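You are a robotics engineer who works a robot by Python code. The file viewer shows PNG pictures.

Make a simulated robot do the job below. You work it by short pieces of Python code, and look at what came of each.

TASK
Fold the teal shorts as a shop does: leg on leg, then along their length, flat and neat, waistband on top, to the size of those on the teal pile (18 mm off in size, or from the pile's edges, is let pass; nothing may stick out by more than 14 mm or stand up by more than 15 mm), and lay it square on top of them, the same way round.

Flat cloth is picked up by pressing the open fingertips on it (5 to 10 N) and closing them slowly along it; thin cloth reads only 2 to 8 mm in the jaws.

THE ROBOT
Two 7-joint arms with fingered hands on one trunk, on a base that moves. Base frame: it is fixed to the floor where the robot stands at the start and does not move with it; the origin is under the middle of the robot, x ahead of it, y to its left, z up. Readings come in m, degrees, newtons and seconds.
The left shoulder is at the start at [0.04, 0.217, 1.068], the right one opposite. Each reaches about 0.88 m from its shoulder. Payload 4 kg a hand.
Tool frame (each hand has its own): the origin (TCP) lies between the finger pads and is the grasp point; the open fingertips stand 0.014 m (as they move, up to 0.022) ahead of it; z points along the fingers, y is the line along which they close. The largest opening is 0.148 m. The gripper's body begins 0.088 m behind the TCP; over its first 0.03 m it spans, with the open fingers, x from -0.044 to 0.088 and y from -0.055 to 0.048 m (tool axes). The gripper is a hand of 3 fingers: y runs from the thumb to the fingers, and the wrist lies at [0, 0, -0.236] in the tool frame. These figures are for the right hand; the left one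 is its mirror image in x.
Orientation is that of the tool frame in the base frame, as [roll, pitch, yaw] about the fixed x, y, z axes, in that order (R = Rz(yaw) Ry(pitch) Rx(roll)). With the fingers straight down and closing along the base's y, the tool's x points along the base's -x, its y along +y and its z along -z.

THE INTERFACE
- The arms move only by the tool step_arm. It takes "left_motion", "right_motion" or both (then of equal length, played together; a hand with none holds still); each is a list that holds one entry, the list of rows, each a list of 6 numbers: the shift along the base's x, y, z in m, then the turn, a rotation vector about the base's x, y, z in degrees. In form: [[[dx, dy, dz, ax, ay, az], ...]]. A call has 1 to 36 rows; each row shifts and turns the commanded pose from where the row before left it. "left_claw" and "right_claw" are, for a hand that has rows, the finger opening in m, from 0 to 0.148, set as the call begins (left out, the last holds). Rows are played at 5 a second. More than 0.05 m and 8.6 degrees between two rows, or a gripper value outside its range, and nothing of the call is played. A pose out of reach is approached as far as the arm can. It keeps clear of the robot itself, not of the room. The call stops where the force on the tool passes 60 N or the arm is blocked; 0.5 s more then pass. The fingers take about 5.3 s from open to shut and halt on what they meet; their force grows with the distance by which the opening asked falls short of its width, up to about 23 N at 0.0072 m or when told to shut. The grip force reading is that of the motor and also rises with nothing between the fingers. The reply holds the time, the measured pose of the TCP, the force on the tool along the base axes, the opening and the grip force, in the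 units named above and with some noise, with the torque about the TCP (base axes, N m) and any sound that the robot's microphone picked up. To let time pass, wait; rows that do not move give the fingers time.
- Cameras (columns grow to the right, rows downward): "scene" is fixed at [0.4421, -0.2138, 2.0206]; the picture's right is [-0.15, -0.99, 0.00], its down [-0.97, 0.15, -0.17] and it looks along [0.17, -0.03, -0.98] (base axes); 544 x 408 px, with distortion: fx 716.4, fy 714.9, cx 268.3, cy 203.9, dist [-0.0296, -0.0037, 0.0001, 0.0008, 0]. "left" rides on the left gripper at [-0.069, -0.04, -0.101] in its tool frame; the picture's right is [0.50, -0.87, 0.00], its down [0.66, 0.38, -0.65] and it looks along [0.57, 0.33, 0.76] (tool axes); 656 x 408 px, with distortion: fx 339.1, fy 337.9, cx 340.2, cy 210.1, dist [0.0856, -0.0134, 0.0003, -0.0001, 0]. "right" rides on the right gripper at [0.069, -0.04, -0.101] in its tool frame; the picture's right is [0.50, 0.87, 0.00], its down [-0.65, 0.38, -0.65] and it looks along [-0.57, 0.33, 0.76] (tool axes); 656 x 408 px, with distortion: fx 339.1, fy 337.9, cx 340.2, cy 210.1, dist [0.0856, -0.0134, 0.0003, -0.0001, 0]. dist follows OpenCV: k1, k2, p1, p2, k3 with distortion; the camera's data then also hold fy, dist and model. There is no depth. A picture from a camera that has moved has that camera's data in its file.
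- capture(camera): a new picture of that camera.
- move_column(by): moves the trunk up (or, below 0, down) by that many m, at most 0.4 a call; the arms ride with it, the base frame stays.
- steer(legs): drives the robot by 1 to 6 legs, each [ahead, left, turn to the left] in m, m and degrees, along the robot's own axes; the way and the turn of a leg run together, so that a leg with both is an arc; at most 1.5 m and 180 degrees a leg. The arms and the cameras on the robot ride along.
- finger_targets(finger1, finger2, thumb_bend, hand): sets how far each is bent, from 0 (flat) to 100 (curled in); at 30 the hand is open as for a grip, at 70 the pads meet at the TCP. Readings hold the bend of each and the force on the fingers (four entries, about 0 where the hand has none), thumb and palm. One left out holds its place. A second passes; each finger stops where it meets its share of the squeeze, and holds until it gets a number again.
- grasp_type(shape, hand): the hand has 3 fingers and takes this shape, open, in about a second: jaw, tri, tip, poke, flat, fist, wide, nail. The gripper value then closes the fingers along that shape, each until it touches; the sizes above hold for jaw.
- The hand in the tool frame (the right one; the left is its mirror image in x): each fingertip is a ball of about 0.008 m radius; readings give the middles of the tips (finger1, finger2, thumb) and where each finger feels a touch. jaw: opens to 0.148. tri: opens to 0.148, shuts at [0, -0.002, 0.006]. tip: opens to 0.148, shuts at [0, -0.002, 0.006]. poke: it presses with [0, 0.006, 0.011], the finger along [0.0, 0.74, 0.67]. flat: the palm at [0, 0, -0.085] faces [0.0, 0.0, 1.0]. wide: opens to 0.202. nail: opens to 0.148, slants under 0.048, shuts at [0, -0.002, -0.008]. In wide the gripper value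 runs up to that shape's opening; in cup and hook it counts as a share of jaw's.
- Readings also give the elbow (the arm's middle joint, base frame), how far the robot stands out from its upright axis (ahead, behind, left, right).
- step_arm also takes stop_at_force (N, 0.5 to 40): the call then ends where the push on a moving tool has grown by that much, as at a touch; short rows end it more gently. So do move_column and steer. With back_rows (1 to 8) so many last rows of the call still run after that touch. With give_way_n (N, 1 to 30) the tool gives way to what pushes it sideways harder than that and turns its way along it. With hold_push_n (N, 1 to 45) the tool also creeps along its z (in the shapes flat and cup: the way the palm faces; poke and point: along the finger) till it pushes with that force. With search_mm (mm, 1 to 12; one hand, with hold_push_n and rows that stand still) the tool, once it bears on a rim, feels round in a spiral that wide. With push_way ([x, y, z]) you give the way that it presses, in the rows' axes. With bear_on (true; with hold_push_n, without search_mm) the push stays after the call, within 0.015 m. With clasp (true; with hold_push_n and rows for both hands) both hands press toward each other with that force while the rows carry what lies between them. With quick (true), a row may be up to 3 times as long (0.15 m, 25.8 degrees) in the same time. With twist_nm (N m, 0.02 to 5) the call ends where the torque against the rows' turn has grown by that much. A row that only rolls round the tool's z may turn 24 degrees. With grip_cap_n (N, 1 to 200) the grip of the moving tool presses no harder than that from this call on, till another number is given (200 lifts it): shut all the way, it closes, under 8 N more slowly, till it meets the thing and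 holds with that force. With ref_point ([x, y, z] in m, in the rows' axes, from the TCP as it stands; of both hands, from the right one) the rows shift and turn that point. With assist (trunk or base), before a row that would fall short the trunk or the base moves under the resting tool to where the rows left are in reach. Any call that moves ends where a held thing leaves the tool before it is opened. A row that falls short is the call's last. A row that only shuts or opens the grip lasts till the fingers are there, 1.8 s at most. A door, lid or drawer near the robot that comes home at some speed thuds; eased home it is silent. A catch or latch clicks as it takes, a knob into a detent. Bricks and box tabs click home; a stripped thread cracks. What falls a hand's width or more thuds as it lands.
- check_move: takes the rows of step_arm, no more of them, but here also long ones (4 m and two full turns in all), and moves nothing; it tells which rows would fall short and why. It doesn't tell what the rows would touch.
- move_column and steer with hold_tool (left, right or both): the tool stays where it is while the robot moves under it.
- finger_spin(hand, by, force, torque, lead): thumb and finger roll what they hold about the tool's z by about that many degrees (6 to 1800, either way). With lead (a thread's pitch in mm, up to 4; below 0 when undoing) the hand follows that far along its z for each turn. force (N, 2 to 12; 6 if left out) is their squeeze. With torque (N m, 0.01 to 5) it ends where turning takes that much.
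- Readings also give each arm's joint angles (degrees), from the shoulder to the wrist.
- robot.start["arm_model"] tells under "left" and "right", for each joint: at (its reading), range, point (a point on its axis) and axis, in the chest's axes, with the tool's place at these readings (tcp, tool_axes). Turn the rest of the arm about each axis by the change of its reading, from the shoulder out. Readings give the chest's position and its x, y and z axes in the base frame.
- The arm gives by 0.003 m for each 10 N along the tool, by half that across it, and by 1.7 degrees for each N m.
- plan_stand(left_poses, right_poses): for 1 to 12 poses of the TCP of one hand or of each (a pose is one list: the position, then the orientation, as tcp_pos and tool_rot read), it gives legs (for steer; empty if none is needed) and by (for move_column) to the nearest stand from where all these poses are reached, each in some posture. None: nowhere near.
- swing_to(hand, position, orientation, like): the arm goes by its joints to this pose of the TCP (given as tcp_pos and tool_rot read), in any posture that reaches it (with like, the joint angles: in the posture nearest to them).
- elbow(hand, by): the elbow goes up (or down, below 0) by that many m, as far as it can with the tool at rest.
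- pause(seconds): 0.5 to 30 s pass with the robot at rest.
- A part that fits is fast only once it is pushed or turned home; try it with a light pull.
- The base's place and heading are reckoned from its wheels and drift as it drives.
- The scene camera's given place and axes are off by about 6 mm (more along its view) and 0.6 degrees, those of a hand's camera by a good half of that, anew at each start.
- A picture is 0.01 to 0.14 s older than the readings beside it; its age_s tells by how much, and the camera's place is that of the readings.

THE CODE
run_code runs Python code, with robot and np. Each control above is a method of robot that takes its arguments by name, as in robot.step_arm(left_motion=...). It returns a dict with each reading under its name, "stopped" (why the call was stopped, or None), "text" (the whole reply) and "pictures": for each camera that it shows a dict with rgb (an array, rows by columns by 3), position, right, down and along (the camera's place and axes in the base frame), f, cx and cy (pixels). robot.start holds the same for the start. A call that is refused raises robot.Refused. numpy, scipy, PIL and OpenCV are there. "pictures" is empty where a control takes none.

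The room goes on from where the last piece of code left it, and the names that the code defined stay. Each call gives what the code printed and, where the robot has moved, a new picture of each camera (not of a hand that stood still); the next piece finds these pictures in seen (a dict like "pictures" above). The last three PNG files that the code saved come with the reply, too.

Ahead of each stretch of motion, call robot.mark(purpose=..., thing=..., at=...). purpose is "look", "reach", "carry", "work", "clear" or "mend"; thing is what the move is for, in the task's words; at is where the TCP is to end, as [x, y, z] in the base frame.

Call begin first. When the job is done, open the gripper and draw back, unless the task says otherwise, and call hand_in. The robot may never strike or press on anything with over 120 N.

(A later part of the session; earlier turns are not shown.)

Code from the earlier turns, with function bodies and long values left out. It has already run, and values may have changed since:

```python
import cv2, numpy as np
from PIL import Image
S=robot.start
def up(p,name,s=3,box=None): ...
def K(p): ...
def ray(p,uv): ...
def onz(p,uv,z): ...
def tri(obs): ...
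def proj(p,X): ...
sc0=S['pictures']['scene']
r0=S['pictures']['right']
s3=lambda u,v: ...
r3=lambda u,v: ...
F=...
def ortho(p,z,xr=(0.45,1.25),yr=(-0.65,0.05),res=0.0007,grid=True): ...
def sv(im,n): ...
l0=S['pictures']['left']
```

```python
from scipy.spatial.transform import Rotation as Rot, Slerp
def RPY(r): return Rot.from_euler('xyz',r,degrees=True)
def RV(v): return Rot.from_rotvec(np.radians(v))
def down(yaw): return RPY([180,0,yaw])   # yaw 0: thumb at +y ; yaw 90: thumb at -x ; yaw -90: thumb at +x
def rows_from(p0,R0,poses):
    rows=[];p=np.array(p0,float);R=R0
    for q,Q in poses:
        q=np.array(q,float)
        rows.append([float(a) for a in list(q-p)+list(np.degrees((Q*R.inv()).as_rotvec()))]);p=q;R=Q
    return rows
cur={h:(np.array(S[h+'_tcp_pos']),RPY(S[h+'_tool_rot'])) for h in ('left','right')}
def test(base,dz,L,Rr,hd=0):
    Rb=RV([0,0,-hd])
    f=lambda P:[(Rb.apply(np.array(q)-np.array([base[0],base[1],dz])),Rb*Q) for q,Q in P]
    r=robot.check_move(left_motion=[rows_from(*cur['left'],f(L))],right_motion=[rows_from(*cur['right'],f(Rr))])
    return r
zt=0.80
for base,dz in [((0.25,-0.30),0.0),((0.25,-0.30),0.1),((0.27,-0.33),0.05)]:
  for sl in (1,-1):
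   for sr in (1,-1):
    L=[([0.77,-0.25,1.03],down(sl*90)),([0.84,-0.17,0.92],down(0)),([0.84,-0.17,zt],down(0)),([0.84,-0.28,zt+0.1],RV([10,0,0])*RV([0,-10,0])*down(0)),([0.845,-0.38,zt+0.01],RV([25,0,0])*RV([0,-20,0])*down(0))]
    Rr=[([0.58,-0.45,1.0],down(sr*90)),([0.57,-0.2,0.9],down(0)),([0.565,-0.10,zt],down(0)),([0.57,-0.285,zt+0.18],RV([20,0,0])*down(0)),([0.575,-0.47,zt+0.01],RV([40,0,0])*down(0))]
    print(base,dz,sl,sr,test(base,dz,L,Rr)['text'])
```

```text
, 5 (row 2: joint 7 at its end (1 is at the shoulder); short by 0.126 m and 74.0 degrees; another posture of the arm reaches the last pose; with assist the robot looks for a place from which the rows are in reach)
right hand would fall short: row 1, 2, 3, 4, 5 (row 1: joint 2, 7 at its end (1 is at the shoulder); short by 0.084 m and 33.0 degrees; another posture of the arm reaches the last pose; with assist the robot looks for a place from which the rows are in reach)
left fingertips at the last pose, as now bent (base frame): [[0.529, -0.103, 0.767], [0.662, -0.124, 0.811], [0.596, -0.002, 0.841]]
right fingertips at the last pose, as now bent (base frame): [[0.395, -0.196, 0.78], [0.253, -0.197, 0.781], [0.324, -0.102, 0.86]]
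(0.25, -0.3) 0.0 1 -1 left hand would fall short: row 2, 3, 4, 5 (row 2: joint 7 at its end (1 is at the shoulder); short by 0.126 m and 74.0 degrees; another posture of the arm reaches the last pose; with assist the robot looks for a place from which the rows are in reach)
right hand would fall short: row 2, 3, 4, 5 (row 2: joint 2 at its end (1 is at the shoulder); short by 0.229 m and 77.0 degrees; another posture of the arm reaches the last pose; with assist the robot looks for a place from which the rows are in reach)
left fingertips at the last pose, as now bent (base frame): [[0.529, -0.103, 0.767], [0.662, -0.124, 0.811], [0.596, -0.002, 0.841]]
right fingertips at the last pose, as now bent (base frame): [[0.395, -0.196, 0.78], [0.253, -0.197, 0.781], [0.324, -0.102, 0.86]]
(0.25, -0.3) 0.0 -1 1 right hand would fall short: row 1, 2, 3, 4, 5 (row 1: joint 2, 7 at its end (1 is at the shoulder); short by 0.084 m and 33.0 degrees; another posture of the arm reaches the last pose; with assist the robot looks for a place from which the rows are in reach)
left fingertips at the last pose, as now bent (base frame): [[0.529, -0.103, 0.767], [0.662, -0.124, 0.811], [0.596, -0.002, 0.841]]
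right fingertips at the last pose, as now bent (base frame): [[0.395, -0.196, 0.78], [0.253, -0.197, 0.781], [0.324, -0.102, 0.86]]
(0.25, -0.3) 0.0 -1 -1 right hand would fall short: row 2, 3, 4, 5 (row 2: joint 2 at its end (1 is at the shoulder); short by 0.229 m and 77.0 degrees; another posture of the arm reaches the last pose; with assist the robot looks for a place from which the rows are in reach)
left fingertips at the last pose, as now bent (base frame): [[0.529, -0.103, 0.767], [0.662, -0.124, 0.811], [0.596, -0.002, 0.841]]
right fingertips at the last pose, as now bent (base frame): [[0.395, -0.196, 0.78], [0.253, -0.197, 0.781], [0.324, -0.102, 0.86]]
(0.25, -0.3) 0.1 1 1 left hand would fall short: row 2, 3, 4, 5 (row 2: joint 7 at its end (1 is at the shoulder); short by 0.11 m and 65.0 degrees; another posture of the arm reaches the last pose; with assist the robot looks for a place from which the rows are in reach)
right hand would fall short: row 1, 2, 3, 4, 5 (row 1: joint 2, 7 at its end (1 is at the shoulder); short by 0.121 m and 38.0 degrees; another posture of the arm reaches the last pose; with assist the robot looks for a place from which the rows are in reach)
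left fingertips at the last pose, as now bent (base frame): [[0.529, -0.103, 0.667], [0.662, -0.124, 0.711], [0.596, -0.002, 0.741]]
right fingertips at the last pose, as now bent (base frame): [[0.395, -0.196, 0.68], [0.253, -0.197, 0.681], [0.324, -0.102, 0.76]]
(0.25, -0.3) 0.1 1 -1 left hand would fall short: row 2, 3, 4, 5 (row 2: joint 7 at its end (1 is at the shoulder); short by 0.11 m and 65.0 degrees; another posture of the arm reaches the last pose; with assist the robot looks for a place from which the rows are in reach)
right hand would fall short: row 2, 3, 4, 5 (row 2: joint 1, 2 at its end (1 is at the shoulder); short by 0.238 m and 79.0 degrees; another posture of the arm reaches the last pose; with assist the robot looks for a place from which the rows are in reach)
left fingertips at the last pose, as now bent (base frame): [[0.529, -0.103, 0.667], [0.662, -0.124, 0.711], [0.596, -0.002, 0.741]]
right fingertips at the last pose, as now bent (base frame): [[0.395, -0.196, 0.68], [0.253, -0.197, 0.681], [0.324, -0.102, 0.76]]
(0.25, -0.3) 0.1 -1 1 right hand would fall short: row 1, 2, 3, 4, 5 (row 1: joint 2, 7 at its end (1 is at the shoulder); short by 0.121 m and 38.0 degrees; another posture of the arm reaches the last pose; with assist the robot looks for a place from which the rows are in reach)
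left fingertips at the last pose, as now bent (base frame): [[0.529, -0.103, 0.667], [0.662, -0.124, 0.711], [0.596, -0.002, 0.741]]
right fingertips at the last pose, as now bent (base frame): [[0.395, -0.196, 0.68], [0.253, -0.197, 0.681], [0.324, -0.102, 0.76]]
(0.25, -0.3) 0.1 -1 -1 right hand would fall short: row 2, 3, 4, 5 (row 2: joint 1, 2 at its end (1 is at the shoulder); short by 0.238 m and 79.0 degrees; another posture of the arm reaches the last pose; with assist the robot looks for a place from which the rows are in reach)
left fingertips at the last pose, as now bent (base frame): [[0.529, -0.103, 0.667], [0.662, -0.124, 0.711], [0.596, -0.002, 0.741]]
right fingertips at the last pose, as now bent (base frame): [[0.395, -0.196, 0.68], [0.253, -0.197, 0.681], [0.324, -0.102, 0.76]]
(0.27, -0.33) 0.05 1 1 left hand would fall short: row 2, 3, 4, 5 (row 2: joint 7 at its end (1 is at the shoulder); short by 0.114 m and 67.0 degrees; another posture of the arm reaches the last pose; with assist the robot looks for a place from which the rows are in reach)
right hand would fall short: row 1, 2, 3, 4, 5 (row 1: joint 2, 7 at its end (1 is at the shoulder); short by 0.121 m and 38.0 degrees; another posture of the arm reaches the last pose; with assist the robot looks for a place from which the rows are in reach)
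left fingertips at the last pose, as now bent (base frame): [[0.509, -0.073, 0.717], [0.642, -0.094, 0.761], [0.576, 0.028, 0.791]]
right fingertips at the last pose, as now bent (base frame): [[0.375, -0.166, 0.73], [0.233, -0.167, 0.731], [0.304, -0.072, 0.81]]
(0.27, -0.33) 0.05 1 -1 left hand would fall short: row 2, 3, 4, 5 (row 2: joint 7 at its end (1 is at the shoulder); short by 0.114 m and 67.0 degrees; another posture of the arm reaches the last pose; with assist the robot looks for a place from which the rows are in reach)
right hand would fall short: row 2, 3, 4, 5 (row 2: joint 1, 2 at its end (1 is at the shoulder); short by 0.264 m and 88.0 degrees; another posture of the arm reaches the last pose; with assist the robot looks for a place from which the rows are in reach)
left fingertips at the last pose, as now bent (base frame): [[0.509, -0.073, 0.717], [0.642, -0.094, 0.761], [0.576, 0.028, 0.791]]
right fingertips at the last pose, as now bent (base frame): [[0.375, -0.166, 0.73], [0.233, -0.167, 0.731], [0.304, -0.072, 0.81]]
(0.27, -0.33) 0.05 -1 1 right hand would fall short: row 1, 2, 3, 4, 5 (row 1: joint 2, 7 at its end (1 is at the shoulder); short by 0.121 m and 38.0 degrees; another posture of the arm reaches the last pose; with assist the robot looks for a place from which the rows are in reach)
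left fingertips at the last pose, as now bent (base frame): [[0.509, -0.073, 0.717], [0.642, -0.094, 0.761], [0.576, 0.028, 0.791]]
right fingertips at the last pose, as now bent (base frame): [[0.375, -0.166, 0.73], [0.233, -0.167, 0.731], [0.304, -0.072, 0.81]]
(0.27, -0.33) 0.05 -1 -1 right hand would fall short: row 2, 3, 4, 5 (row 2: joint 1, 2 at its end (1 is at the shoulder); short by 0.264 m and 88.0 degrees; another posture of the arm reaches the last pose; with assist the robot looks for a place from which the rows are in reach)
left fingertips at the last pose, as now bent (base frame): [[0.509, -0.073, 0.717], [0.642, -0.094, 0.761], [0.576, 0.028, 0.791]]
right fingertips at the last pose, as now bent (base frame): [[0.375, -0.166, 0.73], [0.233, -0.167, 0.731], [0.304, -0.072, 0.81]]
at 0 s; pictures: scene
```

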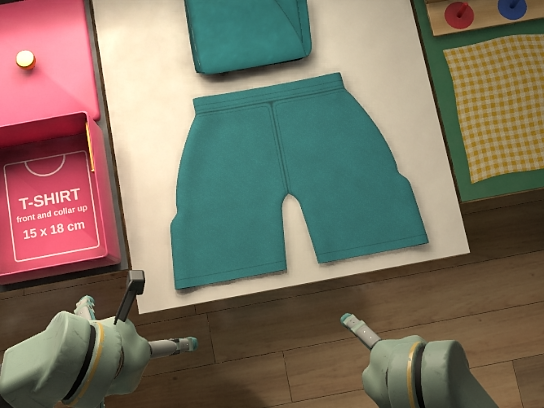

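```python
from scipy.optimize import least_squares
AM=S['arm_model']
def rod(a,t):
    Kx=np.array([[0,-a[2],a[1]],[a[2],0,-a[0]],[-a[1],a[0],0]]);return np.eye(3)+np.sin(t)*Kx+(1-np.cos(t))*Kx@Kx
MD={h:dict(at=np.array(AM[h]['at']),pt=np.array(AM[h]['point']),ax=np.array([np.array(a)/np.linalg.norm(a) for a in AM[h]['axis']]),tcp=np.array(AM[h]['tcp']),R=Rot.from_matrix(np.array(AM[h]['tool_axes']).T).as_matrix(),rng=np.array(AM[h]['range'])) for h in ('left','right')}
def fk(h,q):
    m=MD[h];R=np.eye(3);t=np.zeros(3);pts=[];axs=[]
    for i in range(7):
        pts.append(R@m['pt'][i]+t);axs.append(R@m['ax'][i])
        Ri=rod(m['ax'][i],np.radians(q[i]-m['at'][i]));t=t+R@(m['pt'][i]-Ri@m['pt'][i]);R=R@Ri
    return R@m['tcp']+t,R@m['R'],np.array(pts),np.array(axs)
def ik(h,p,Rm,q0,it=60,cen=0.0):
    m=MD[h];q=np.array(q0,float);lo=m['rng'][:,0]+2;hi=m['rng'][:,1]-2;mid=(lo+hi)/2
    for k in range(it):
        P,R,pts,axs=fk(h,q)
        e=np.r_[p-P,0.3*Rot.from_matrix(Rm@R.T).as_rotvec()]
        if np.linalg.norm(e)<3e-4 and (cen==0 or k>15):break
        J=np.r_[np.cross(axs,P-pts).T,0.3*axs.T]
        w=np.ones(7)
        for _ in range(2):
            Jw=J*w;Ji=Jw.T@np.linalg.inv(Jw@Jw.T+1e-4*np.eye(6));dq=Ji@e
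            if cen and k<=15: dq=dq+(np.eye(7)-Ji@Jw)@(w*-cen*((q-mid)/((hi-lo)/2))**3)
            blk=((q<=lo)&(dq<0))|((q>=hi)&(dq>0))
            if not blk.any():break
            w[blk]=0
        dq=np.degrees(dq);dq*=min(1,20/max(1e-9,np.abs(dq).max()));q=np.clip(q+dq,lo,hi)
    return q,np.linalg.norm(e)
def chest(base,dz,hd=0): return np.array([base[0]+0.002,base[1],1.0673+dz]),RV([0,0,hd]).as_matrix()
def allik(h,p,R,ch,n=40,seed=0):
    rs=np.random.RandomState(seed);m=MD[h];out=[]
    for k in range(n):
        q,e=ik(h,ch[1].T@(np.array(p)-ch[0]),ch[1].T@R.as_matrix(),rs.uniform(m['rng'][:,0],m['rng'][:,1]),cen=0.4)
        if e<1e-3 and all(np.abs(q-o).max()>25 for o in out): out.append(q)
    return out
def marg(h,q): r=MD[h]['rng'];return min((q-r[:,0]).min(),(r[:,1]-q).min())
ch=chest((0.25,-0.30),0.1)
for h,p,R in [('right',[0.565,-0.10,zt],down(0)),('right',[0.575,-0.47,zt],RV([40,0,0])*down(0)),('left',[0.84,-0.17,zt],down(0)),('left',[0.845,-0.38,zt+0.01],RV([25,0,0])*RV([0,-20,0])*down(0))]:
    print(h,p)
    for q in allik(h,p,R,ch): print('  ',q.round(0),round(marg(h,q)),(fk(h,q)[2][3]+ch[0]).round(2))
```

```text
right [0.565, -0.1, 0.8]
   [  76.  -19. -102.   86. -132.   98.  -13.] 4 [ 0.61 -0.37  1.08]
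   [  70.  -18.  -96.   86.  106. -108. -131.] 5 [ 0.61 -0.38  1.05]
   [ 43. -21. -69.  86. 151. 156. -72.] 2 [ 0.52 -0.36  0.94]
right [0.575, -0.47, 0.8]
   [  10.   51.  -24.  125. -126.   90.  -75.] 19 [ 0.36 -0.79  0.94]
   [  90.  -20.  133.  125.  -39. -114.   19.] 3 [ 0.64 -0.41  1.15]
   [  64.   67.  -99.  125. -101.   42.  -55.] 19 [ 0.44 -0.84  1.09]
   [   4.   17.    9.  125.  139. -161. -168.] 3 [ 0.34 -0.63  0.82]
   [ 11.  53. -28. 125. 107. -86. 158.] 14 [ 0.36 -0.8   0.95]
   [ 93. -17. 138. 125.  68. 107. 126.] 6 [ 0.64 -0.43  1.17]
   [  95.   59. -140.  125.  -86.   18.  -53.] 7 [ 0.5  -0.82  1.16]
   [  98.   57. -145.  125.  106.  -15.  133.] 2 [ 0.5  -0.81  1.17]
   [ 61.  67. -96. 125. 101. -44. 147.] 19 [ 0.44 -0.84  1.09]
   [ 32.  64. -59. 125. 103. -62. 151.] 19 [ 0.4  -0.83  1.02]
left [0.84, -0.17, 0.8]
   [  64.   17.  -64.   66. -160.  117.   93.] 4 [ 0.62 -0.    1.02]
   [ 48. -12.   4.  66. 106. 150.  30.] 11 [ 0.57 -0.16  0.95]
   [  60.   15.  -55.   66.   96. -124.   -8.] 38 [ 0.61 -0.01  1.01]
   [  48.  -13.    6.   66.   47. -149.  -28.] 10 [ 0.57 -0.16  0.95]
   [  88.   17. -115.   66. -103.   78.  115.] 32 [ 0.64 -0.    1.14]
   [  51.    4.  -26.   66.   82. -145.   -8.] 19 [ 0.59 -0.07  0.96]
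left [0.845, -0.38, 0.81]
at 0 s; pictures: none, as the robot has not moved
```

```python
import time
def segd(a,b,c,d):
    t=np.linspace(0,1,9)[:,None];A=a+(b-a)*t;B=c+(d-c)*t
    return np.sqrt(((A[:,None]-B[None])**2).sum(-1)).min()
def links(h,q):
    P,R,pts,_=fk(h,q);return [pts[1],pts[3],pts[5],P-R[:,2]*0.07]
def clear(qL,qR):
    a=links('left',qL);b=links('right',qR)
    return min(segd(a[i],a[i+1],b[j],b[j+1]) for i in range(3) for j in range(3))
def track(h,poses,ch,q0):
    qs=[];q=q0
    for p,R in poses:
        q,e=ik(h,ch[1].T@(np.array(p)-ch[0]),ch[1].T@R.as_matrix(),q,it=35,cen=0.4)
        if e>1e-3:return None
        qs.append(q)
    return np.array(qs)
zt=0.795
Lp=[([0.835,-0.178,zt],down(0)),([0.84,-0.28,zt+0.1],RV([10,0,0])*RV([0,-8,0])*down(0)),([0.842,-0.375,zt+0.012],RV([20,0,0])*RV([0,-15,0])*down(0))]
Rp=[([0.57,-0.107,zt],down(0)),([0.575,-0.285,zt+0.17],RV([15,0,0])*down(0)),([0.58,-0.47,zt+0.012],RV([35,0,0])*down(0))]
t0=time.time();res=[]
for hd in (0,-10,-20,-30):
  for by in (-0.26,-0.21,-0.16,-0.11,-0.06):
    for dz in (0.0,0.1):
        th=np.radians(abs(hd-1.6));bx=0.502-0.028*by-0.025-(0.15*np.cos(th)+0.12*np.sin(th)+0.06)
        ch=chest((bx,by),dz,hd)
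        a=track('left',Lp,ch,[88,17,-115,66,-103,78,115]);b=track('right',Rp,ch,[76,-10,-102,86,-132,98,-13])
        if a is None or b is None: continue
        print(hd,round(bx,3),by,dz,'mL',[round(marg('left',q)) for q in a],'mR',[round(marg('right',q)) for q in b],'clr',[round(clear(x,y),2) for x,y in zip(a,b)],'elb',a[:,3].round(),b[:,3].round())
print(time.time()-t0)
```

```text
-10 0.253 -0.26 0.0 mL [43, 33, 11] mR [2, 21, 19] clr [np.float64(0.13), np.float64(0.21), np.float64(0.24)] elb [83. 74. 51.] [ 93. 123. 125.]
-10 0.253 -0.26 0.1 mL [45, 34, 9] mR [2, 17, 26] clr [np.float64(0.15), np.float64(0.22), np.float64(0.24)] elb [78. 74. 42.] [ 88. 127. 118.]
-20 0.239 -0.21 0.0 mL [43, 37, 16] mR [2, 29, 34] clr [np.float64(0.14), np.float64(0.22), np.float64(0.24)] elb [87. 74. 47.] [ 94. 115. 110.]
-20 0.239 -0.21 0.1 mL [41, 36, 12] mR [2, 24, 41] clr [np.float64(0.17), np.float64(0.22), np.float64(0.24)] elb [81. 75. 36.] [ 89. 120. 103.]
-30 0.231 -0.16 0.1 mL [35, 32, 17] mR [2, 33, 55] clr [np.float64(0.18), np.float64(0.23), np.float64(0.24)] elb [85. 75. 32.] [ 89. 111.  86.]
0.9328203201293945
at 0 s; pictures: none, as the robot has not moved
```

```python
Lp=[([0.835,-0.178,zt],down(0)),([0.84,-0.28,zt+0.1],RV([10,0,0])*RV([0,-10,0])*down(0)),([0.842,-0.375,zt+0.012],RV([20,0,0])*RV([0,-20,0])*down(0))]
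for hd in (0,-10,-15,-20,-25,-30):
  for by in (-0.34,-0.31,-0.28,-0.25,-0.22,-0.19):
    for dz in (0.0,0.1):
        th=np.radians(abs(hd-1.6));bx=0.502-0.028*by-0.025-(0.15*np.cos(th)+0.12*np.sin(th)+0.06)
        ch=chest((bx,by),dz,hd)
        a=track('left',Lp,ch,[88,17,-115,66,-103,78,115]);b=track('right',Rp,ch,[76,-10,-102,86,-132,98,-13])
        if a is None or b is None: continue
        print(hd,round(bx,3),by,dz,'mL',[round(marg('left',q)) for q in a],'mR',[round(marg('right',q)) for q in b],'clr',[round(float(clear(x,y)),2) for x,y in zip(a,b)],'elbL',a[:,3].round(),'R0',b[0].round())
```

```text
0 0.272 -0.31 0.0 mL [42, 29, 9] mR [2, 15, 4] clr [0.11, 0.2, 0.23] elbL [80. 77. 64.] R0 [  98.  -21. -104.   92. -108.   86.   -4.]
0 0.272 -0.31 0.1 mL [43, 29, 7] mR [2, 11, 12] clr [0.14, 0.2, 0.23] elbL [75. 78. 56.] R0 [  81.  -21. -108.   87. -124.   89.   -5.]
0 0.272 -0.28 0.0 mL [42, 24, 4] mR [6, 12, 6] clr [0.12, 0.2, 0.23] elbL [78. 72. 55.] R0 [ 100.  -17. -105.   99. -107.   84.   -1.]
0 0.272 -0.28 0.1 mL [41, 25, 2] mR [5, 8, 14] clr [0.15, 0.2, 0.23] elbL [73. 73. 46.] R0 [  85.  -18. -112.   94. -120.   82.    0.]
-10 0.253 -0.25 0.0 mL [43, 32, 11] mR [2, 21, 20] clr [0.13, 0.21, 0.23] elbL [82. 75. 55.] R0 [ 100.  -21. -105.   95. -106.   84.  -11.]
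-10 0.253 -0.25 0.1 mL [45, 33, 9] mR [2, 16, 27] clr [0.16, 0.21, 0.23] elbL [77. 75. 47.] R0 [  83.  -21. -110.   90. -121.   85.  -11.]
-10 0.252 -0.22 0.0 mL [43, 27, 5] mR [7, 19, 22] clr [0.15, 0.2, 0.23] elbL [80. 69. 44.] R0 [ 100.  -16. -105.  101. -108.   83.   -9.]
-10 0.252 -0.22 0.1 mL [44, 28, 2] mR [6, 14, 29] clr [0.17, 0.21, 0.23] elbL [74. 69. 31.] R0 [  86.  -17. -112.   96. -120.   82.   -8.]
-15 0.245 -0.22 0.0 mL [44, 34, 12] mR [3, 24, 28] clr [0.14, 0.21, 0.23] elbL [83. 73. 51.] R0 [ 100.  -20. -105.   96. -106.   84.  -15.]
-15 0.245 -0.22 0.1 mL [43, 35, 9] mR [2, 20, 35] clr [0.17, 0.21, 0.23] elbL [78. 74. 41.] R0 [  84.  -21. -111.   91. -120.   84.  -15.]
-15 0.244 -0.19 0.0 mL [44, 29, 5] mR [7, 23, 31] clr [0.16, 0.21, 0.23] elbL [80. 67. 37.] R0 [ 100.  -16. -105.  102. -108.   83.  -14.]
-20 0.239 -0.19 0.0 mL [42, 36, 13] mR [3, 28, 36] clr [0.15, 0.21, 0.23] elbL [84. 72. 47.] R0 [ 100.  -20. -105.   97. -107.   84.  -19.]
-20 0.239 -0.19 0.1 mL [40, 34, 10] mR [2, 24, 43] clr [0.18, 0.21, 0.23] elbL [79. 73. 35.] R0 [  85.  -21. -112.   92. -120.   83.  -19.]
-25 0.234 -0.19 0.1 mL [38, 32, 18] mR [2, 29, 49] clr [0.18, 0.22, 0.23] elbL [84. 78. 46.] R0 [  63.  -21.  -94.   88. -154.  117.  -45.]
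at 0 s; pictures: none, as the robot has not moved
```

```python
for uv in [(1320/2.4,3/2.4),(1380/2.4,32/2.4),(1480/2.4,78/2.4),(1570/2.4,118/2.4),(1270/2.4,36/2.4)]:
    o,d=ray(r0,uv); t=-(o[:2]@d[:2])/(d[:2]@d[:2]); n=np.array([d[1],-d[0]]);n/=np.linalg.norm(n)
    print(np.round(uv),'support',o[:2]@n,'dir',np.degrees(np.arctan2(n[1],n[0])),'z at y=.1',(o+d*(0.1-o[1])/d[1]))
Lp=[([0.84,-0.183,zt],RV([10,0,0])*down(0)),([0.843,-0.28,zt+0.1],RV([15,0,0])*RV([0,-10,0])*down(0)),([0.846,-0.38,zt+0.012],RV([25,0,0])*RV([0,-20,0])*down(0))]
Rp=[([0.562,-0.108,zt],RV([10,0,0])*down(0)),([0.567,-0.285,zt+0.17],RV([20,0,0])*down(0)),([0.572,-0.478,zt+0.012],RV([40,0,0])*down(0))]
for hd in (0,-8,-15,-20):
  for by in (-0.36,-0.33,-0.30,-0.27,-0.24):
    for dz in (0.0,):
        th=np.radians(abs(hd-1.6));bx=0.502-0.028*by-0.03-(0.145*np.cos(th)+0.09*np.sin(th)+0.07)
        ch=chest((bx,by),dz,hd)
        a=track('left',Lp,ch,[88,17,-115,66,-103,78,115]);b=track('right',Rp,ch,[76,-10,-102,86,-132,98,-13])
        if a is None or b is None: continue
        print(hd,round(bx,3),by,dz,'mL',[round(marg('left',q)) for q in a],'mR',[round(marg('right',q)) for q in b],'clr',[round(float(clear(x,y)),2) for x,y in zip(a,b)],'elbL',a[:,3].round(),'R0',b[0].round(),'R2',b[2].round())
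```

```text
[550.   1.] support 0.23472812877442595 dir 10.21999229007194 z at y=.1 [0.2205 0.1    0.2552]
[575.  13.] support 0.23609701400691274 dir 10.045240394308303 z at y=.1 [0.2221 0.1    0.3703]
[617.  32.] support 0.23724584455442152 dir 9.898363889016426 z at y=.1 [0.2234 0.1    0.5131]
[654.  49.] support 0.23781006761351675 dir 9.826155674499573 z at y=.1 [0.224  0.1    0.6077]
[529.  15.] support 0.267607869764902 dir 5.938369338129381 z at y=.1 [0.2586 0.1    0.2201]
0 0.265 -0.36 0.0 mL [36, 32, 12] mR [2, 19, 4] clr [0.11, 0.2, 0.23] elbL [76. 78. 66.] R0 [  91.  -21.  -98.   90. -118.   85.   -3.] R2 [  63.   64.  -78.  140. -111.   62.  -36.]
0 0.264 -0.33 0.0 mL [36, 28, 7] mR [5, 15, 5] clr [0.12, 0.2, 0.23] elbL [74. 74. 59.] R0 [  97.  -18. -104.   97. -111.   76.    3.] R2 [  61.   69.  -76.  139. -105.   61.  -45.]
0 0.263 -0.3 0.0 mL [36, 23, 2] mR [10, 12, 8] clr [0.13, 0.2, 0.23] elbL [72. 69. 49.] R0 [  97.  -13. -104.  103. -112.   76.    6.] R2 [ 59.  74. -74. 136. -99.  61. -54.]
-8 0.252 -0.3 0.0 mL [37, 34, 12] mR [3, 20, 15] clr [0.13, 0.21, 0.23] elbL [79. 76. 59.] R0 [  97.  -20. -103.   96. -109.   76.   -3.] R2 [ 67.  62. -79. 129. -98.  66. -58.]
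-8 0.252 -0.27 0.0 mL [36, 29, 6] mR [8, 17, 18] clr [0.14, 0.21, 0.23] elbL [76. 71. 49.] R0 [  97.  -15. -103.  102. -111.   76.   -2.] R2 [ 66.  66. -77. 126. -94.  68. -66.]
-15 0.245 -0.27 0.0 mL [38, 34, 16] mR [2, 24, 24] clr [0.14, 0.22, 0.23] elbL [82. 78. 58.] R0 [  96.  -21. -102.   96. -110.   77.  -10.] R2 [ 71.  55. -82. 120. -93.  71. -69.]
-15 0.244 -0.24 0.0 mL [37, 34, 10] mR [6, 22, 27] clr [0.15, 0.21, 0.23] elbL [79. 72. 48.] R0 [  97.  -17. -103.  102. -110.   76.   -8.] R2 [ 71.  58. -81. 117. -90.  74. -76.]
-20 0.241 -0.24 0.0 mL [38, 34, 18] mR [2, 27, 32] clr [0.15, 0.22, 0.23] elbL [84. 78. 56.] R0 [  97.  -21. -103.   98. -108.   76.  -13.] R2 [ 74.  51. -83. 112. -90.  75. -79.]
at 0 s; pictures: none, as the robot has not moved
```

```python
print('box rim',tri([(sc0,s3(320,765)),(r0,r3(830,1062))]))
print('box rim far',tri([(sc0,s3(258,337)),(r0,r3(1072,1128))]))
def smooth(n,k=0.5):
    t=np.arange(1,n+1)/n; return (1-k)*t+k*(3*t*t-2*t**3)
def path(p0,R0,way,n=None,vmax=0.04,wmax=7.0,k=0.5):
    """smooth path through waypoints [(p,R),...]; returns poses"""
    from scipy.interpolate import PchipInterpolator as PI
    P=np.array([p0]+[w[0] for w in way],float);Rs=Rot.concatenate([R0]+[w[1] for w in way])
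    seg=[max(np.linalg.norm(P[i+1]-P[i])/vmax,np.degrees((Rs[i+1]*Rs[i].inv()).magnitude())/wmax,1e-6) for i in range(len(way))]
    s=np.r_[0,np.cumsum(seg)];T=s[-1];s/=T
    f=PI(s,P);sl=Slerp(s,Rs)
    m=n or max(1,int(np.ceil(T*1.1)))
    while True:
        t=np.clip(smooth(m,k),0,1);po=[(f(a),sl(a)) for a in t]
        rw=np.array(rows_from(p0,R0,po))
        if n or (np.linalg.norm(rw[:,:3],axis=1).max()<0.049 and np.linalg.norm(rw[:,3:],axis=1).max()<8.5):return po
        m+=1
po=path(*cur['left'],[([0.52,0.06,1.06],down(-90)),([0.56,0.15,1.0],RV([10,0,0])*down(0))])
rwL=rows_from(*cur['left'],po);print(len(rwL),robot.check_move(left_motion=[rwL])['text'])
ch=chest((0.003,0),0)
print(track('left',po,ch,S['left_joint angles'])[::4].round())
qR,e=ik('right',np.array([0.33,-0.02,0.93])-ch[0],(RV([10,0,0])*down(0)).as_matrix(),[97,-10,-103,100,-110,76,0],cen=0.4);print(qR.round(),e)
for t in np.linspace(0,1,9):
    q=np.array(S['right_joint angles'])*(1-t)+qR*t;P,R,pts,_=fk('right',q);print((P+ch[0]).round(2),R[:,2].round(2),(pts[3]+ch[0]).round(2))
```

```text
box rim (array([ 0.6248, -0.0559,  0.9921]), [0.0696, 0.0696])
box rim far (array([0.7593, 0.0459, 0.967 ]), [0.0605, 0.0605])
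29 every row is in reach
left fingertips at the last pose, as now bent (base frame): [[0.488, 0.111, 0.988], [0.63, 0.112, 0.988], [0.559, 0.233, 1.01]]
[[ 128.    5. -100.   75.  -90.  116.  -57.]
 [ 127.    7. -102.   75.  -91.  116.  -40.]
 [ 126.    9. -103.   74.  -92.  115.  -18.]
 [ 124.   12. -105.   74.  -94.  115.    8.]
 [ 123.   15. -107.   75.  -97.  114.   37.]
 [ 122.   16. -110.   75. -100.  114.   64.]
 [ 121.   17. -112.   74. -103.  114.   86.]
 [ 119.   17. -113.   73. -104.  116.  100.]]
[ 110.   24.  -93.  129. -100.   87.  -12.] 0.00011869168426473934
[ 0.38 -0.36  1.09] [ 0.01 -0.   -1.  ] [ 0.12 -0.47  1.32]
[ 0.35 -0.41  1.06] [ 0.1   0.16 -0.98] [ 0.06 -0.53  1.26]
[ 0.34 -0.42  1.01] [ 0.16  0.34 -0.93] [ 0.04 -0.57  1.17]
[ 0.36 -0.38  0.96] [ 0.16  0.51 -0.84] [ 0.06 -0.58  1.09]
[ 0.38 -0.3   0.94] [ 0.09  0.63 -0.77] [ 0.12 -0.57  1.03]
[ 0.39 -0.2   0.94] [-0.01  0.66 -0.75] [ 0.21 -0.54  1.01]
[ 0.38 -0.11  0.94] [-0.1   0.59 -0.8 ] [ 0.29 -0.48  1.04]
[ 0.35 -0.04  0.94] [-0.11  0.42 -0.9 ] [ 0.35 -0.42  1.1 ]
[ 0.33 -0.02  0.93] [-0.    0.17 -0.98] [ 0.37 -0.34  1.19]
at 0 s; pictures: scene
```

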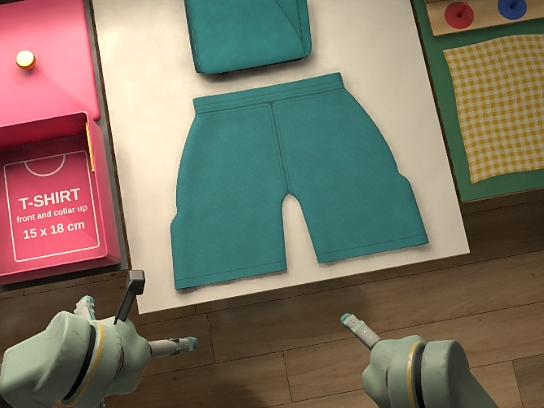

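```python
b1=tri([(sc0,s3(320,765)),(r0,r3(1075,878))]);b2=tri([(sc0,s3(258,337)),(r0,r3(830,1062))]);print(b1,b2)
LOG=[];PICS=[]
def show(r,hs=('left','right')):
    global last
    last=r;LOG.append({k:v for k,v in r.items() if k!='pictures'})
    if r.get('pictures'):PICS.append((len(LOG)-1,r['pictures']))
    print('t',r['time_s'],'stopped',r['stopped'],'base',r['robot x, y, heading'],'chest',r['chest position'])
    for h in hs:
        if h+'_tcp_pos' in r:
            print(h,r[h+'_tcp_pos'],r[h+'_tool_rot'],'F',r[h+'_force'],'w',r[h+'_grip_width'],'gf',r[h+'_finger_force'],'bend',r[h+'_bend'],'ff',r[h+'_finger forces'])
            print('   tips',r[h+'_fingertips'],'q',r[h+'_joint angles'],'elb',r[h+'_elbow'])
def go(L=None,R=None,**kw):
    a={}
    if L is not None:a['left_motion']=[rows_from(*cur['left'],L)]
    if R is not None:a['right_motion']=[rows_from(*cur['right'],R)]
    r=robot.step_arm(**a,**kw)
    for h,P in (('left',L),('right',R)):
        if P is not None:
            m=np.array(r[h+'_tcp_pos'])
            if r['stopped'] or 'hold_push_n' in kw or np.linalg.norm(m-P[-1][0])>0.006: cur[h]=(m,RPY(r[h+'_tool_rot']))
            else: cur[h]=(np.array(P[-1][0],float),P[-1][1])
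    show(r,[h for h,P in (('left',L),('right',R)) if P is not None]);return r
def sync(r,hs=('left','right')):
    for h in hs:cur[h]=(np.array(r[h+'_tcp_pos']),RPY(r[h+'_tool_rot']))
if max(b1[0][2],b2[0][2])<0.95:
    po=path(*cur['left'],[([0.52,0.06,1.06],down(-90)),([0.56,0.15,1.0],RV([9,0,0])*down(0))])
    robot.mark(purpose='reach',thing='teal shorts, waistband corner',at=[0.56,0.15,1.0])
    r=go(L=po,left_claw=0.054);print(r['text'])
```

```text
(array([0.6033, 0.0187, 0.8877]), [0.0063, 0.0063]) (array([0.8376, 0.0283, 0.8905]), [0.0005, 0.0005])
t 6.5 stopped None base [0.0027, 0.0007, 0.1] chest [0.0043, -0.0011, 1.0664]
left [0.56, 0.1498, 1.0003] [-170.9, 0.2, 0.0] F [0.4, 0.2, -1.5] w 0.054 gf 0.1 bend [55.0, 56.0, 56.0] ff [0.0, 0.0, 0.0, 0.1, 0.0, 0.0]
   tips [[-0.0306, 0.0177, 0.0052], [0.0291, 0.0166, 0.0058], [-0.0008, -0.0353, 0.0062]] q [107.9, 20.8, -89.7, 74.0, -134.0, 138.6, 90.2] elb [0.375, 0.318, 1.176]
time_s: 6.5
left_tcp_pos: [0.56, 0.1498, 1.0003]
left_tool_rot: [-170.9, 0.2, 0.0]
left_force: [0.4, 0.2, -1.5]
left_wrist_torque: [-0.01, 0.08, 0.02]
left_grip_width: 0.054
left_finger_force: 0.1
left_shape: jaw
left_bend: [55.0, 56.0, 56.0]
left_finger forces: [0.0, 0.0, 0.0, 0.1, 0.0, 0.0]
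left_fingertips: [[-0.0306, 0.0177, 0.0052], [0.0291, 0.0166, 0.0058], [-0.0008, -0.0353, 0.0062]]
left_joint angles: [107.9, 20.8, -89.7, 74.0, -134.0, 138.6, 90.2]
left_elbow: [0.375, 0.318, 1.176]
right_tcp_pos: [0.3786, -0.3596, 1.0848]
right_tool_rot: [179.9, 0.1, 180.0]
right_force: [0.0, 0.0, 0.0]
right_wrist_torque: [0.0, -0.01, 0.0]
right_grip_width: 0.148
right_finger_force: 0.1
right_shape: jaw
right_bend: [30.0, 30.0, 30.0]
right_finger forces: [0.1, 0.0, 0.0, 0.0, 0.0, 0.0]
right_fingertips: [[0.0717, 0.0409, 0.0059], [-0.071, 0.0409, 0.0058], [0.0003, -0.0819, 0.0059]]
right_joint angles: [-11.1, 133.8, 25.0, 105.3, -79.3, 104.3, 85.4]
right_elbow: [0.117, -0.471, 1.319]
left joints allow a turn about the tool's z of: [270.0, -100.0]
trunk travel left (down, up): [-0.238, 0.268]
robot x, y, heading: [0.0027, 0.0007, 0.1]
stands out: [0.63, 0.28, 0.38, 0.55]
chest position: [0.0043, -0.0011, 1.0664]
chest axes: [[1.0, 0.0, -0.004], [0.0, 1.0, 0.001], [0.004, -0.001, 1.0]]
at 6 s; pictures: scene, left
```

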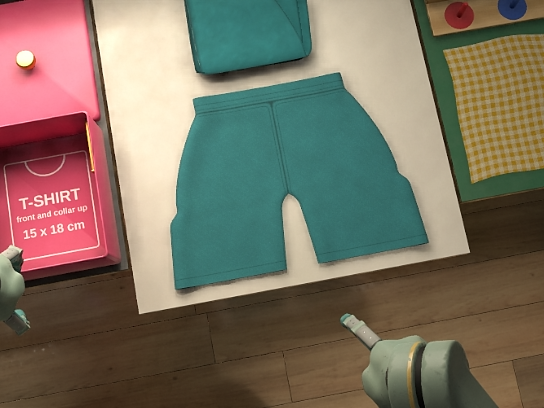

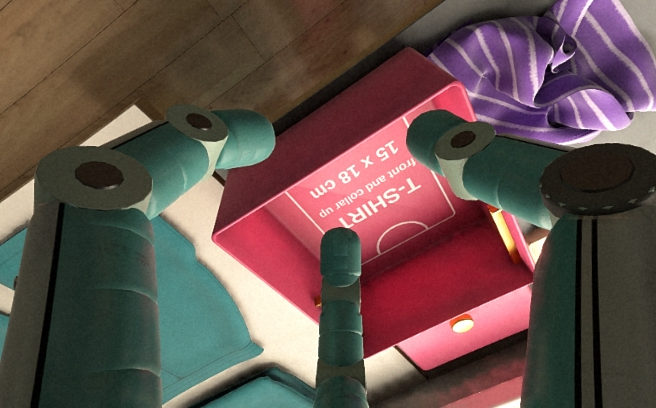

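```python
tgt=[0.35,-0.03,0.94]
qR,e=ik('right',np.array(tgt)-ch[0],down(0).as_matrix(),[97,10,-95,125,-105,85,-10],cen=0.0);print(qR.round(),e,clear(np.array(last['left_joint angles']),qR))
robot.mark(purpose='reach',thing='teal shorts, hem corner of the left leg',at=tgt)
r=robot.swing_to(hand='right',position=tgt,orientation=[180,0,0],like=[float(a) for a in qR]);show(r);sync(r,['right'])
```

```text
[113.  19. -95. 121. -99.  97. -20.] 6.754143256568038e-06 0.2571150637188606
Traceback (most recent call last):
  File "code12", line 5, in <module>
    r=robot.swing_to(hand='right',position=tgt,orientation=[180,0,0],like=[float(a) for a in qR]);show(r);sync(r,['right'])
Refused: it found no way there; nothing moved
at 6 s; pictures: scene
```

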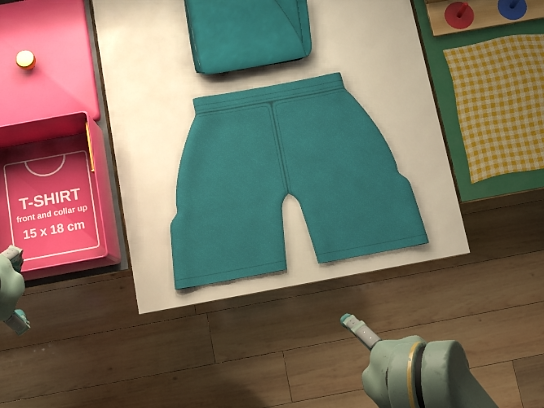

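```python
q0=np.array(last['right_joint angles'])
for tgt in ([0.35,-0.03,0.94],[0.38,-0.08,0.96],[0.40,-0.12,0.98]):
  for seed in ([113,19,-95,121,-99,97,-20],[75,10,-70,120,-130,110,-20],[50,10,-50,120,-150,130,-40]):
    qR,e=ik('right',np.array(tgt)-ch[0],down(0).as_matrix(),seed,cen=0.0)
    Ps=np.array([fk('right',q0*(1-t)+qR*t)[0]+ch[0] for t in np.linspace(0,1,21)])
    d=(Ps[-1]-Ps[0]);d/=np.linalg.norm(d);dev=np.linalg.norm((Ps-Ps[0])-np.outer((Ps-Ps[0])@d,d),axis=1).max()
    print(tgt,qR.round(),round(e,4),'dev',round(dev,3),'zmin',Ps[:,2].min().round(3),'xmin',Ps[:,0].min().round(3),'elb',(fk('right',qR)[2][3]+ch[0]).round(2))
```

```text
[0.35, -0.03, 0.94] [113.  19. -95. 121. -99.  97. -20.] 0.0 dev 0.129 zmin 0.935 xmin 0.337 elb [ 0.37 -0.31  1.21]
[0.35, -0.03, 0.94] [  96.   18.  -75.  121. -121.  127.  -29.] 0.0 dev 0.152 zmin 0.908 xmin 0.325 elb [ 0.39 -0.3   1.11]
[0.35, -0.03, 0.94] [  86.   14.  -63.  121. -143.  152.  -45.] 0.0001 dev 0.175 zmin 0.888 xmin 0.315 elb [ 0.4  -0.28  1.06]
[0.38, -0.08, 0.96] [116.  27. -98. 119. -98. 100. -32.] 0.0001 dev 0.129 zmin 0.941 xmin 0.333 elb [ 0.34 -0.36  1.22]
[0.38, -0.08, 0.96] [  99.   26.  -75.  119. -119.  128.  -40.] 0.0 dev 0.147 zmin 0.922 xmin 0.324 elb [ 0.38 -0.35  1.13]
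[0.38, -0.08, 0.96] [  89.   23.  -63.  119. -139.  151.  -54.] 0.0 dev 0.165 zmin 0.907 xmin 0.315 elb [ 0.39 -0.33  1.08]
[0.4, -0.12, 0.98] [ 120.   33. -100.  116.  -97.  103.  -43.] 0.0 dev 0.128 zmin 0.948 xmin 0.33 elb [ 0.32 -0.39  1.22]
[0.4, -0.12, 0.98] [ 102.   33.  -77.  116. -118.  129.  -50.] 0.0002 dev 0.143 zmin 0.935 xmin 0.322 elb [ 0.36 -0.39  1.14]
[0.4, -0.12, 0.98] [  92.   30.  -63.  116. -137.  150.  -62.] 0.0 dev 0.158 zmin 0.923 xmin 0.314 elb [ 0.37 -0.37  1.1 ]
at 6 s; pictures: none, as the robot has not moved
```

```python
done=False
for tgt,seed in [([0.39,-0.08,0.96],[116,27,-98,119,-98,100,-32]),([0.40,-0.12,0.98],[120,33,-100,116,-97,103,-43]),([0.42,-0.15,0.98],[102,33,-77,116,-118,129,-50]),([0.42,-0.20,0.98],[110,40,-90,112,-100,110,-55])]:
    qR,e=ik('right',np.array(tgt)-ch[0],down(0).as_matrix(),seed,cen=0.0)
    try:
        robot.mark(purpose='reach',thing='teal shorts, hem corner of the left leg',at=tgt)
        r=robot.swing_to(hand='right',position=tgt,orientation=[180,0,0],like=[float(a) for a in qR]);show(r);sync(r,['right']);done=True;print(tgt,qR);break
    except robot.Refused as ex: print(tgt,qR.round(),ex)
```

```text
[0.39, -0.08, 0.96] [116.  27. -98. 117. -98. 100. -34.] it found no way there; nothing moved
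[0.4, -0.12, 0.98] [ 120.   33. -100.  116.  -97.  103.  -43.] it found no way there; nothing moved
[0.42, -0.15, 0.98] [ 103.   37.  -79.  113. -118.  129.  -57.] it found no way there; nothing moved
t 12.1 stopped None base [0.0027, 0.0007, 0.1] chest [0.0051, -0.0006, 1.0663]
left [0.5599, 0.1502, 1.0] [-170.9, 0.3, 0.1] F [-0.1, 0.7, -1.3] w 0.054 gf 0.0 bend [55.0, 56.0, 56.0] ff [0.0, 0.1, 0.0, 0.0, 0.1, 0.1]
   tips [[-0.0306, 0.0177, 0.0052], [0.0291, 0.0166, 0.0058], [-0.0008, -0.0353, 0.0062]] q [108.1, 20.9, -89.9, 74.1, -133.7, 138.5, 90.6] elb [0.375, 0.319, 1.176]
right [0.4203, -0.2001, 0.9793] [179.8, 0.0, 0.0] F [-0.1, -0.5, -0.3] w 0.148 gf 0.0 bend [30.0, 30.0, 30.0] ff [0.0, 0.1, 0.0, 0.0, 0.0, 0.1]
   tips [[0.0717, 0.0409, 0.0059], [-0.071, 0.0409, 0.0058], [0.0003, -0.0819, 0.0059]] q [115.6, 44.2, -95.1, 114.8, -106.7, 115.5, -57.9] elb [0.296, -0.45, 1.187]
[0.42, -0.2, 0.98] [ 115.2537   44.4785  -95.8516  114.1315 -106.4642  114.6484  -58.5252]
at 12 s; pictures: scene, right
```

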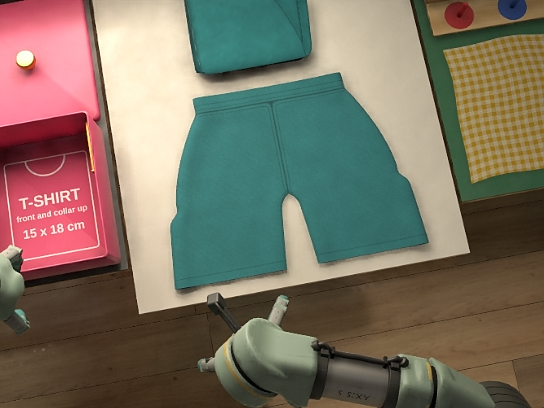

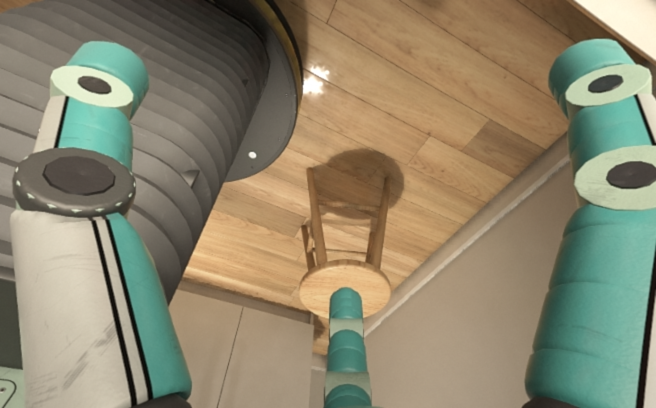

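```python
p=seen['right']
for uv in [(309,167),(388,177),(303,222)]: print('stool leg',onz(p,uv,0))
print('wall',onz(p,(570,150),0),onz(p,(380,325),0))
import re
def brief(t): return ' | '.join(l[:170] for l in t.split('\n') if 'fingertips' not in l and not l.startswith('at '))
def foldposes(tl=20,fl=20,tr=38):
    L=[([0.84,-0.18,0.88],down(0)),([0.84,-0.18,zt],down(0)),([0.84,-0.18,zt],down(0)),([0.843,-0.23,zt+0.07],RV([3,0,0])*RV([0,-4,0])*down(0)),([0.843,-0.28,zt+0.1],RV([tl/2,0,0])*RV([0,-fl/2,0])*down(0)),([0.846,-0.385,zt+0.012],RV([tl,0,0])*RV([0,-fl,0])*down(0)),([0.846,-0.40,zt+0.05],RV([tl,0,0])*RV([0,-fl-3,0])*down(0))]
    R=[([0.59,-0.22,0.88],down(0)),([0.562,-0.108,zt+0.03],down(0)),([0.562,-0.108,zt],down(0)),([0.565,-0.19,zt+0.13],RV([tr/4,0,0])*down(0)),([0.567,-0.285,zt+0.17],RV([tr/2,0,0])*down(0)),([0.572,-0.478,zt+0.012],RV([tr,0,0])*down(0)),([0.572,-0.51,zt+0.05],RV([tr,0,0])*down(0))]
    return L,R
for hd,by in [(0,-0.33),(0,-0.30),(-8,-0.29),(-8,-0.26),(-14,-0.26),(-14,-0.23),(-20,-0.21),(-20,-0.18)]:
    th=np.radians(abs(hd-1.6));bx=0.502-0.028*by-0.018-(0.153*np.cos(th)+0.085*np.sin(th)+0.075)
    print(hd,round(bx,3),by,brief(test((bx-0.003,by),0,*foldposes(),hd=hd)['text']))
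```

```text
stool leg [-0.19   -0.4212  0.    ]
stool leg [-0.0793 -0.7077  0.    ]
stool leg [-0.4587 -0.5262  0.    ]
wall [ 0.3319 -1.1984  0.    ] [-0.9811 -1.2844  0.    ]
0 0.263 -0.33 every row is in reach
0 0.262 -0.3 every row is in reach
-8 0.252 -0.29 every row is in reach
-8 0.251 -0.26 every row is in reach
-14 0.246 -0.26 every row is in reach
-14 0.245 -0.23 every row is in reach
-20 0.241 -0.21 every row is in reach
-20 0.24 -0.18 every row is in reach
at 12 s; pictures: scene
```

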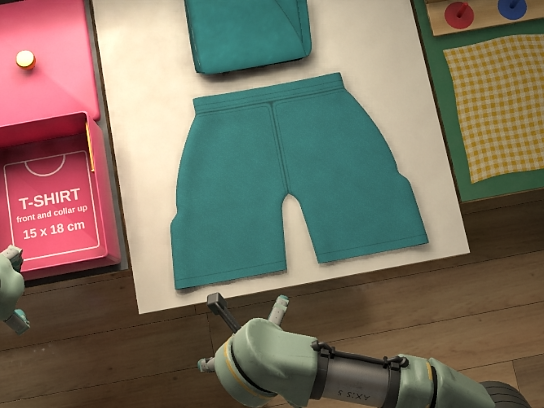

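```python
def lean(a,roll=0): return RV([0,-a,0])*RV([roll,0,0])*down(-90)
def step2(xf=1.10,a=55):
    L=[([0.72,-0.305,0.87],lean(0)),([0.70,-0.305,zt],lean(0)),([0.74,-0.30,0.98],lean(10)),([xf,-0.175,0.99],lean(a)),([1.0,-0.175,0.88],lean(a)),([0.93,-0.175,0.835],lean(45)),([0.86,-0.17,0.89],lean(40))]
    R=[([0.66,-0.47,0.87],lean(0)),([0.70,-0.455,zt],lean(0)),([0.74,-0.45,0.98],lean(10)),([xf,-0.325,0.99],lean(a)),([1.0,-0.325,0.88],lean(a)),([0.93,-0.325,0.835],lean(45)),([0.86,-0.33,0.89],lean(40))]
    return L,R
for bx,by in [(0.26,-0.35),(0.26,-0.33),(0.26,-0.31),(0.26,-0.29),(0.26,-0.27),(0.245,-0.31),(0.27,-0.31)]:
    L,R=foldposes();L2,R2=step2()
    print(bx,by,brief(test((bx-0.003,by),0,L+L2,R+R2)['text']))
for tl,fl,tr in [(30,20,45),(35,25,50),(20,10,45),(10,5,45)]:
    print(tl,fl,tr,brief(test((0.257,-0.315),0,*foldposes(tl,fl,tr))['text']))
```

```text
0.26 -0.35 right hand would fall short: row 2, 3, 11 (row 2: joint 2 at its end (1 is at the shoulder); short by 0.012 m and 1.0 degrees; another posture of the arm reaches the last
0.26 -0.33 right hand would fall short: row 11 (row 11: the arm is stretched; short by 0.006 m and 1.0 degrees; another posture of the arm reaches the last pose; with assist the rob
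0.26 -0.31 every row is in reach
0.26 -0.29 every row is in reach
0.26 -0.27 every row is in reach
0.245 -0.31 right hand would fall short: row 3, 11 (row 3: the arm would meet the other arm; short by 0.026 m and 0.0 degrees; another posture of the arm reaches the last pose; with 
0.27 -0.31 right hand would fall short: row 6 (row 6: joint 4 at its end (1 is at the shoulder); short by 0.138 m and 11.0 degrees; another posture of the arm reaches the last pose;
30 20 45 every row is in reach
35 25 50 every row is in reach
20 10 45 every row is in reach
10 5 45 every row is in reach
at 12 s; pictures: scene
```

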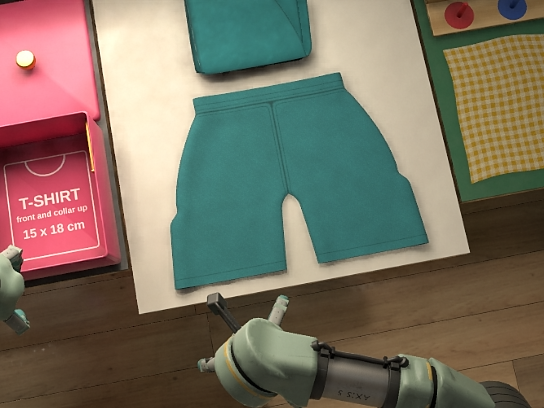

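```python
def cap(c,n=4):
    ps=[robot.capture(camera=c)['pictures'][c] for _ in range(n)]
    p=dict(ps[-1]);p['rgb']=np.mean([a['rgb'] for a in ps],0).round().astype(np.uint8);return p
scA=cap('scene',6);lA=cap('left');rA=cap('right');stA=dict(LOG[-1])
robot.mark(purpose='reach',thing='teal shorts',at=[0.814,-0.136,1.0])
r=robot.steer(legs=[[0.253,-0.286,0]]);show(r);sync(r);print(r['text'][-500:])
```

```text
t 15.3 stopped None base [0.2554, -0.2845, 0.3] chest [0.2573, -0.2864, 1.0663]
left [0.8112, -0.1325, 1.0002] [-171.0, 0.2, 0.4] F [-0.3, 1.1, -0.5] w 0.054 gf 0.0 bend [55.0, 56.0, 56.0] ff [0.0, 0.0, 0.1, 0.0, 0.0, 0.0]
   tips [[-0.0306, 0.0177, 0.0052], [0.0291, 0.0166, 0.0058], [-0.0008, -0.0353, 0.0062]] q [108.1, 20.9, -89.8, 74.2, -133.7, 138.5, 90.6] elb [0.625, 0.035, 1.177]
right [0.6732, -0.4834, 0.98] [179.9, 0.1, 0.3] F [-0.1, 0.0, 0.3] w 0.148 gf 0.0 bend [30.0, 30.0, 30.0] ff [0.0, 0.1, 0.0, 0.0, 0.0, 0.1]
   tips [[0.0717, 0.0409, 0.0059], [-0.071, 0.0409, 0.0058], [0.0003, -0.0819, 0.0059]] q [115.6, 44.3, -95.0, 114.7, -106.6, 115.5, -57.9] elb [0.551, -0.734, 1.187]
ger forces: [0.0, 0.1, 0.0, 0.0, 0.0, 0.1]
right_fingertips: [[0.0717, 0.0409, 0.0059], [-0.071, 0.0409, 0.0058], [0.0003, -0.0819, 0.0059]]
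right_joint angles: [115.6, 44.3, -95.0, 114.7, -106.6, 115.5, -57.9]
right_elbow: [0.551, -0.734, 1.187]
trunk travel left (down, up): [-0.237, 0.269]
robot x, y, heading: [0.2554, -0.2845, 0.3]
stands out: [0.63, 0.28, 0.38, 0.52]
chest position: [0.2573, -0.2864, 1.0663]
chest axes: [[1.0, 0.0058, -0.0045], [-0.0058, 1.0, 0.0004], [0.0045, -0.0004, 1.0]]
at 15 s; pictures: scene, right, left
```

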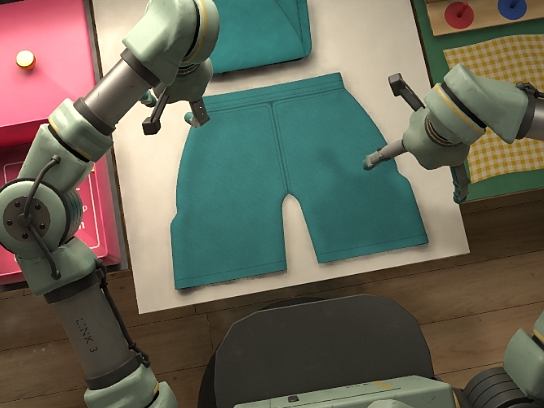

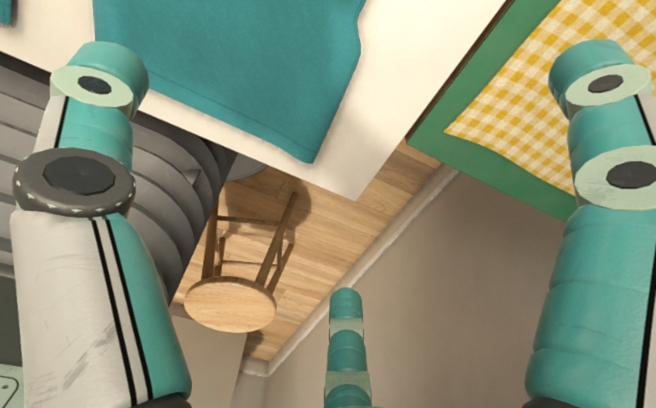

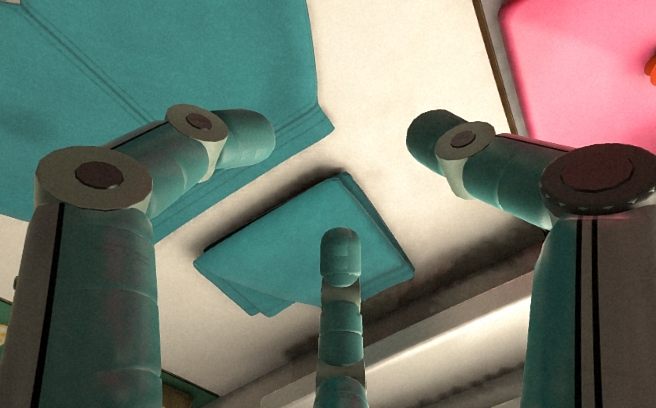

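```python
scB=cap('scene',6);lB=cap('left',6);rB=cap('right',6);stB=dict(LOG[-1])
up(lB,'a.png',6,(170,90,440,330));up(scB,'b.png',3);sv(ortho(lB,0.81,xr=(0.75,1.2),yr=(-0.5,-0.05),res=0.0004),'c.png')
```

```text
at 15 s; pictures: a.png, b.png, c.png
```

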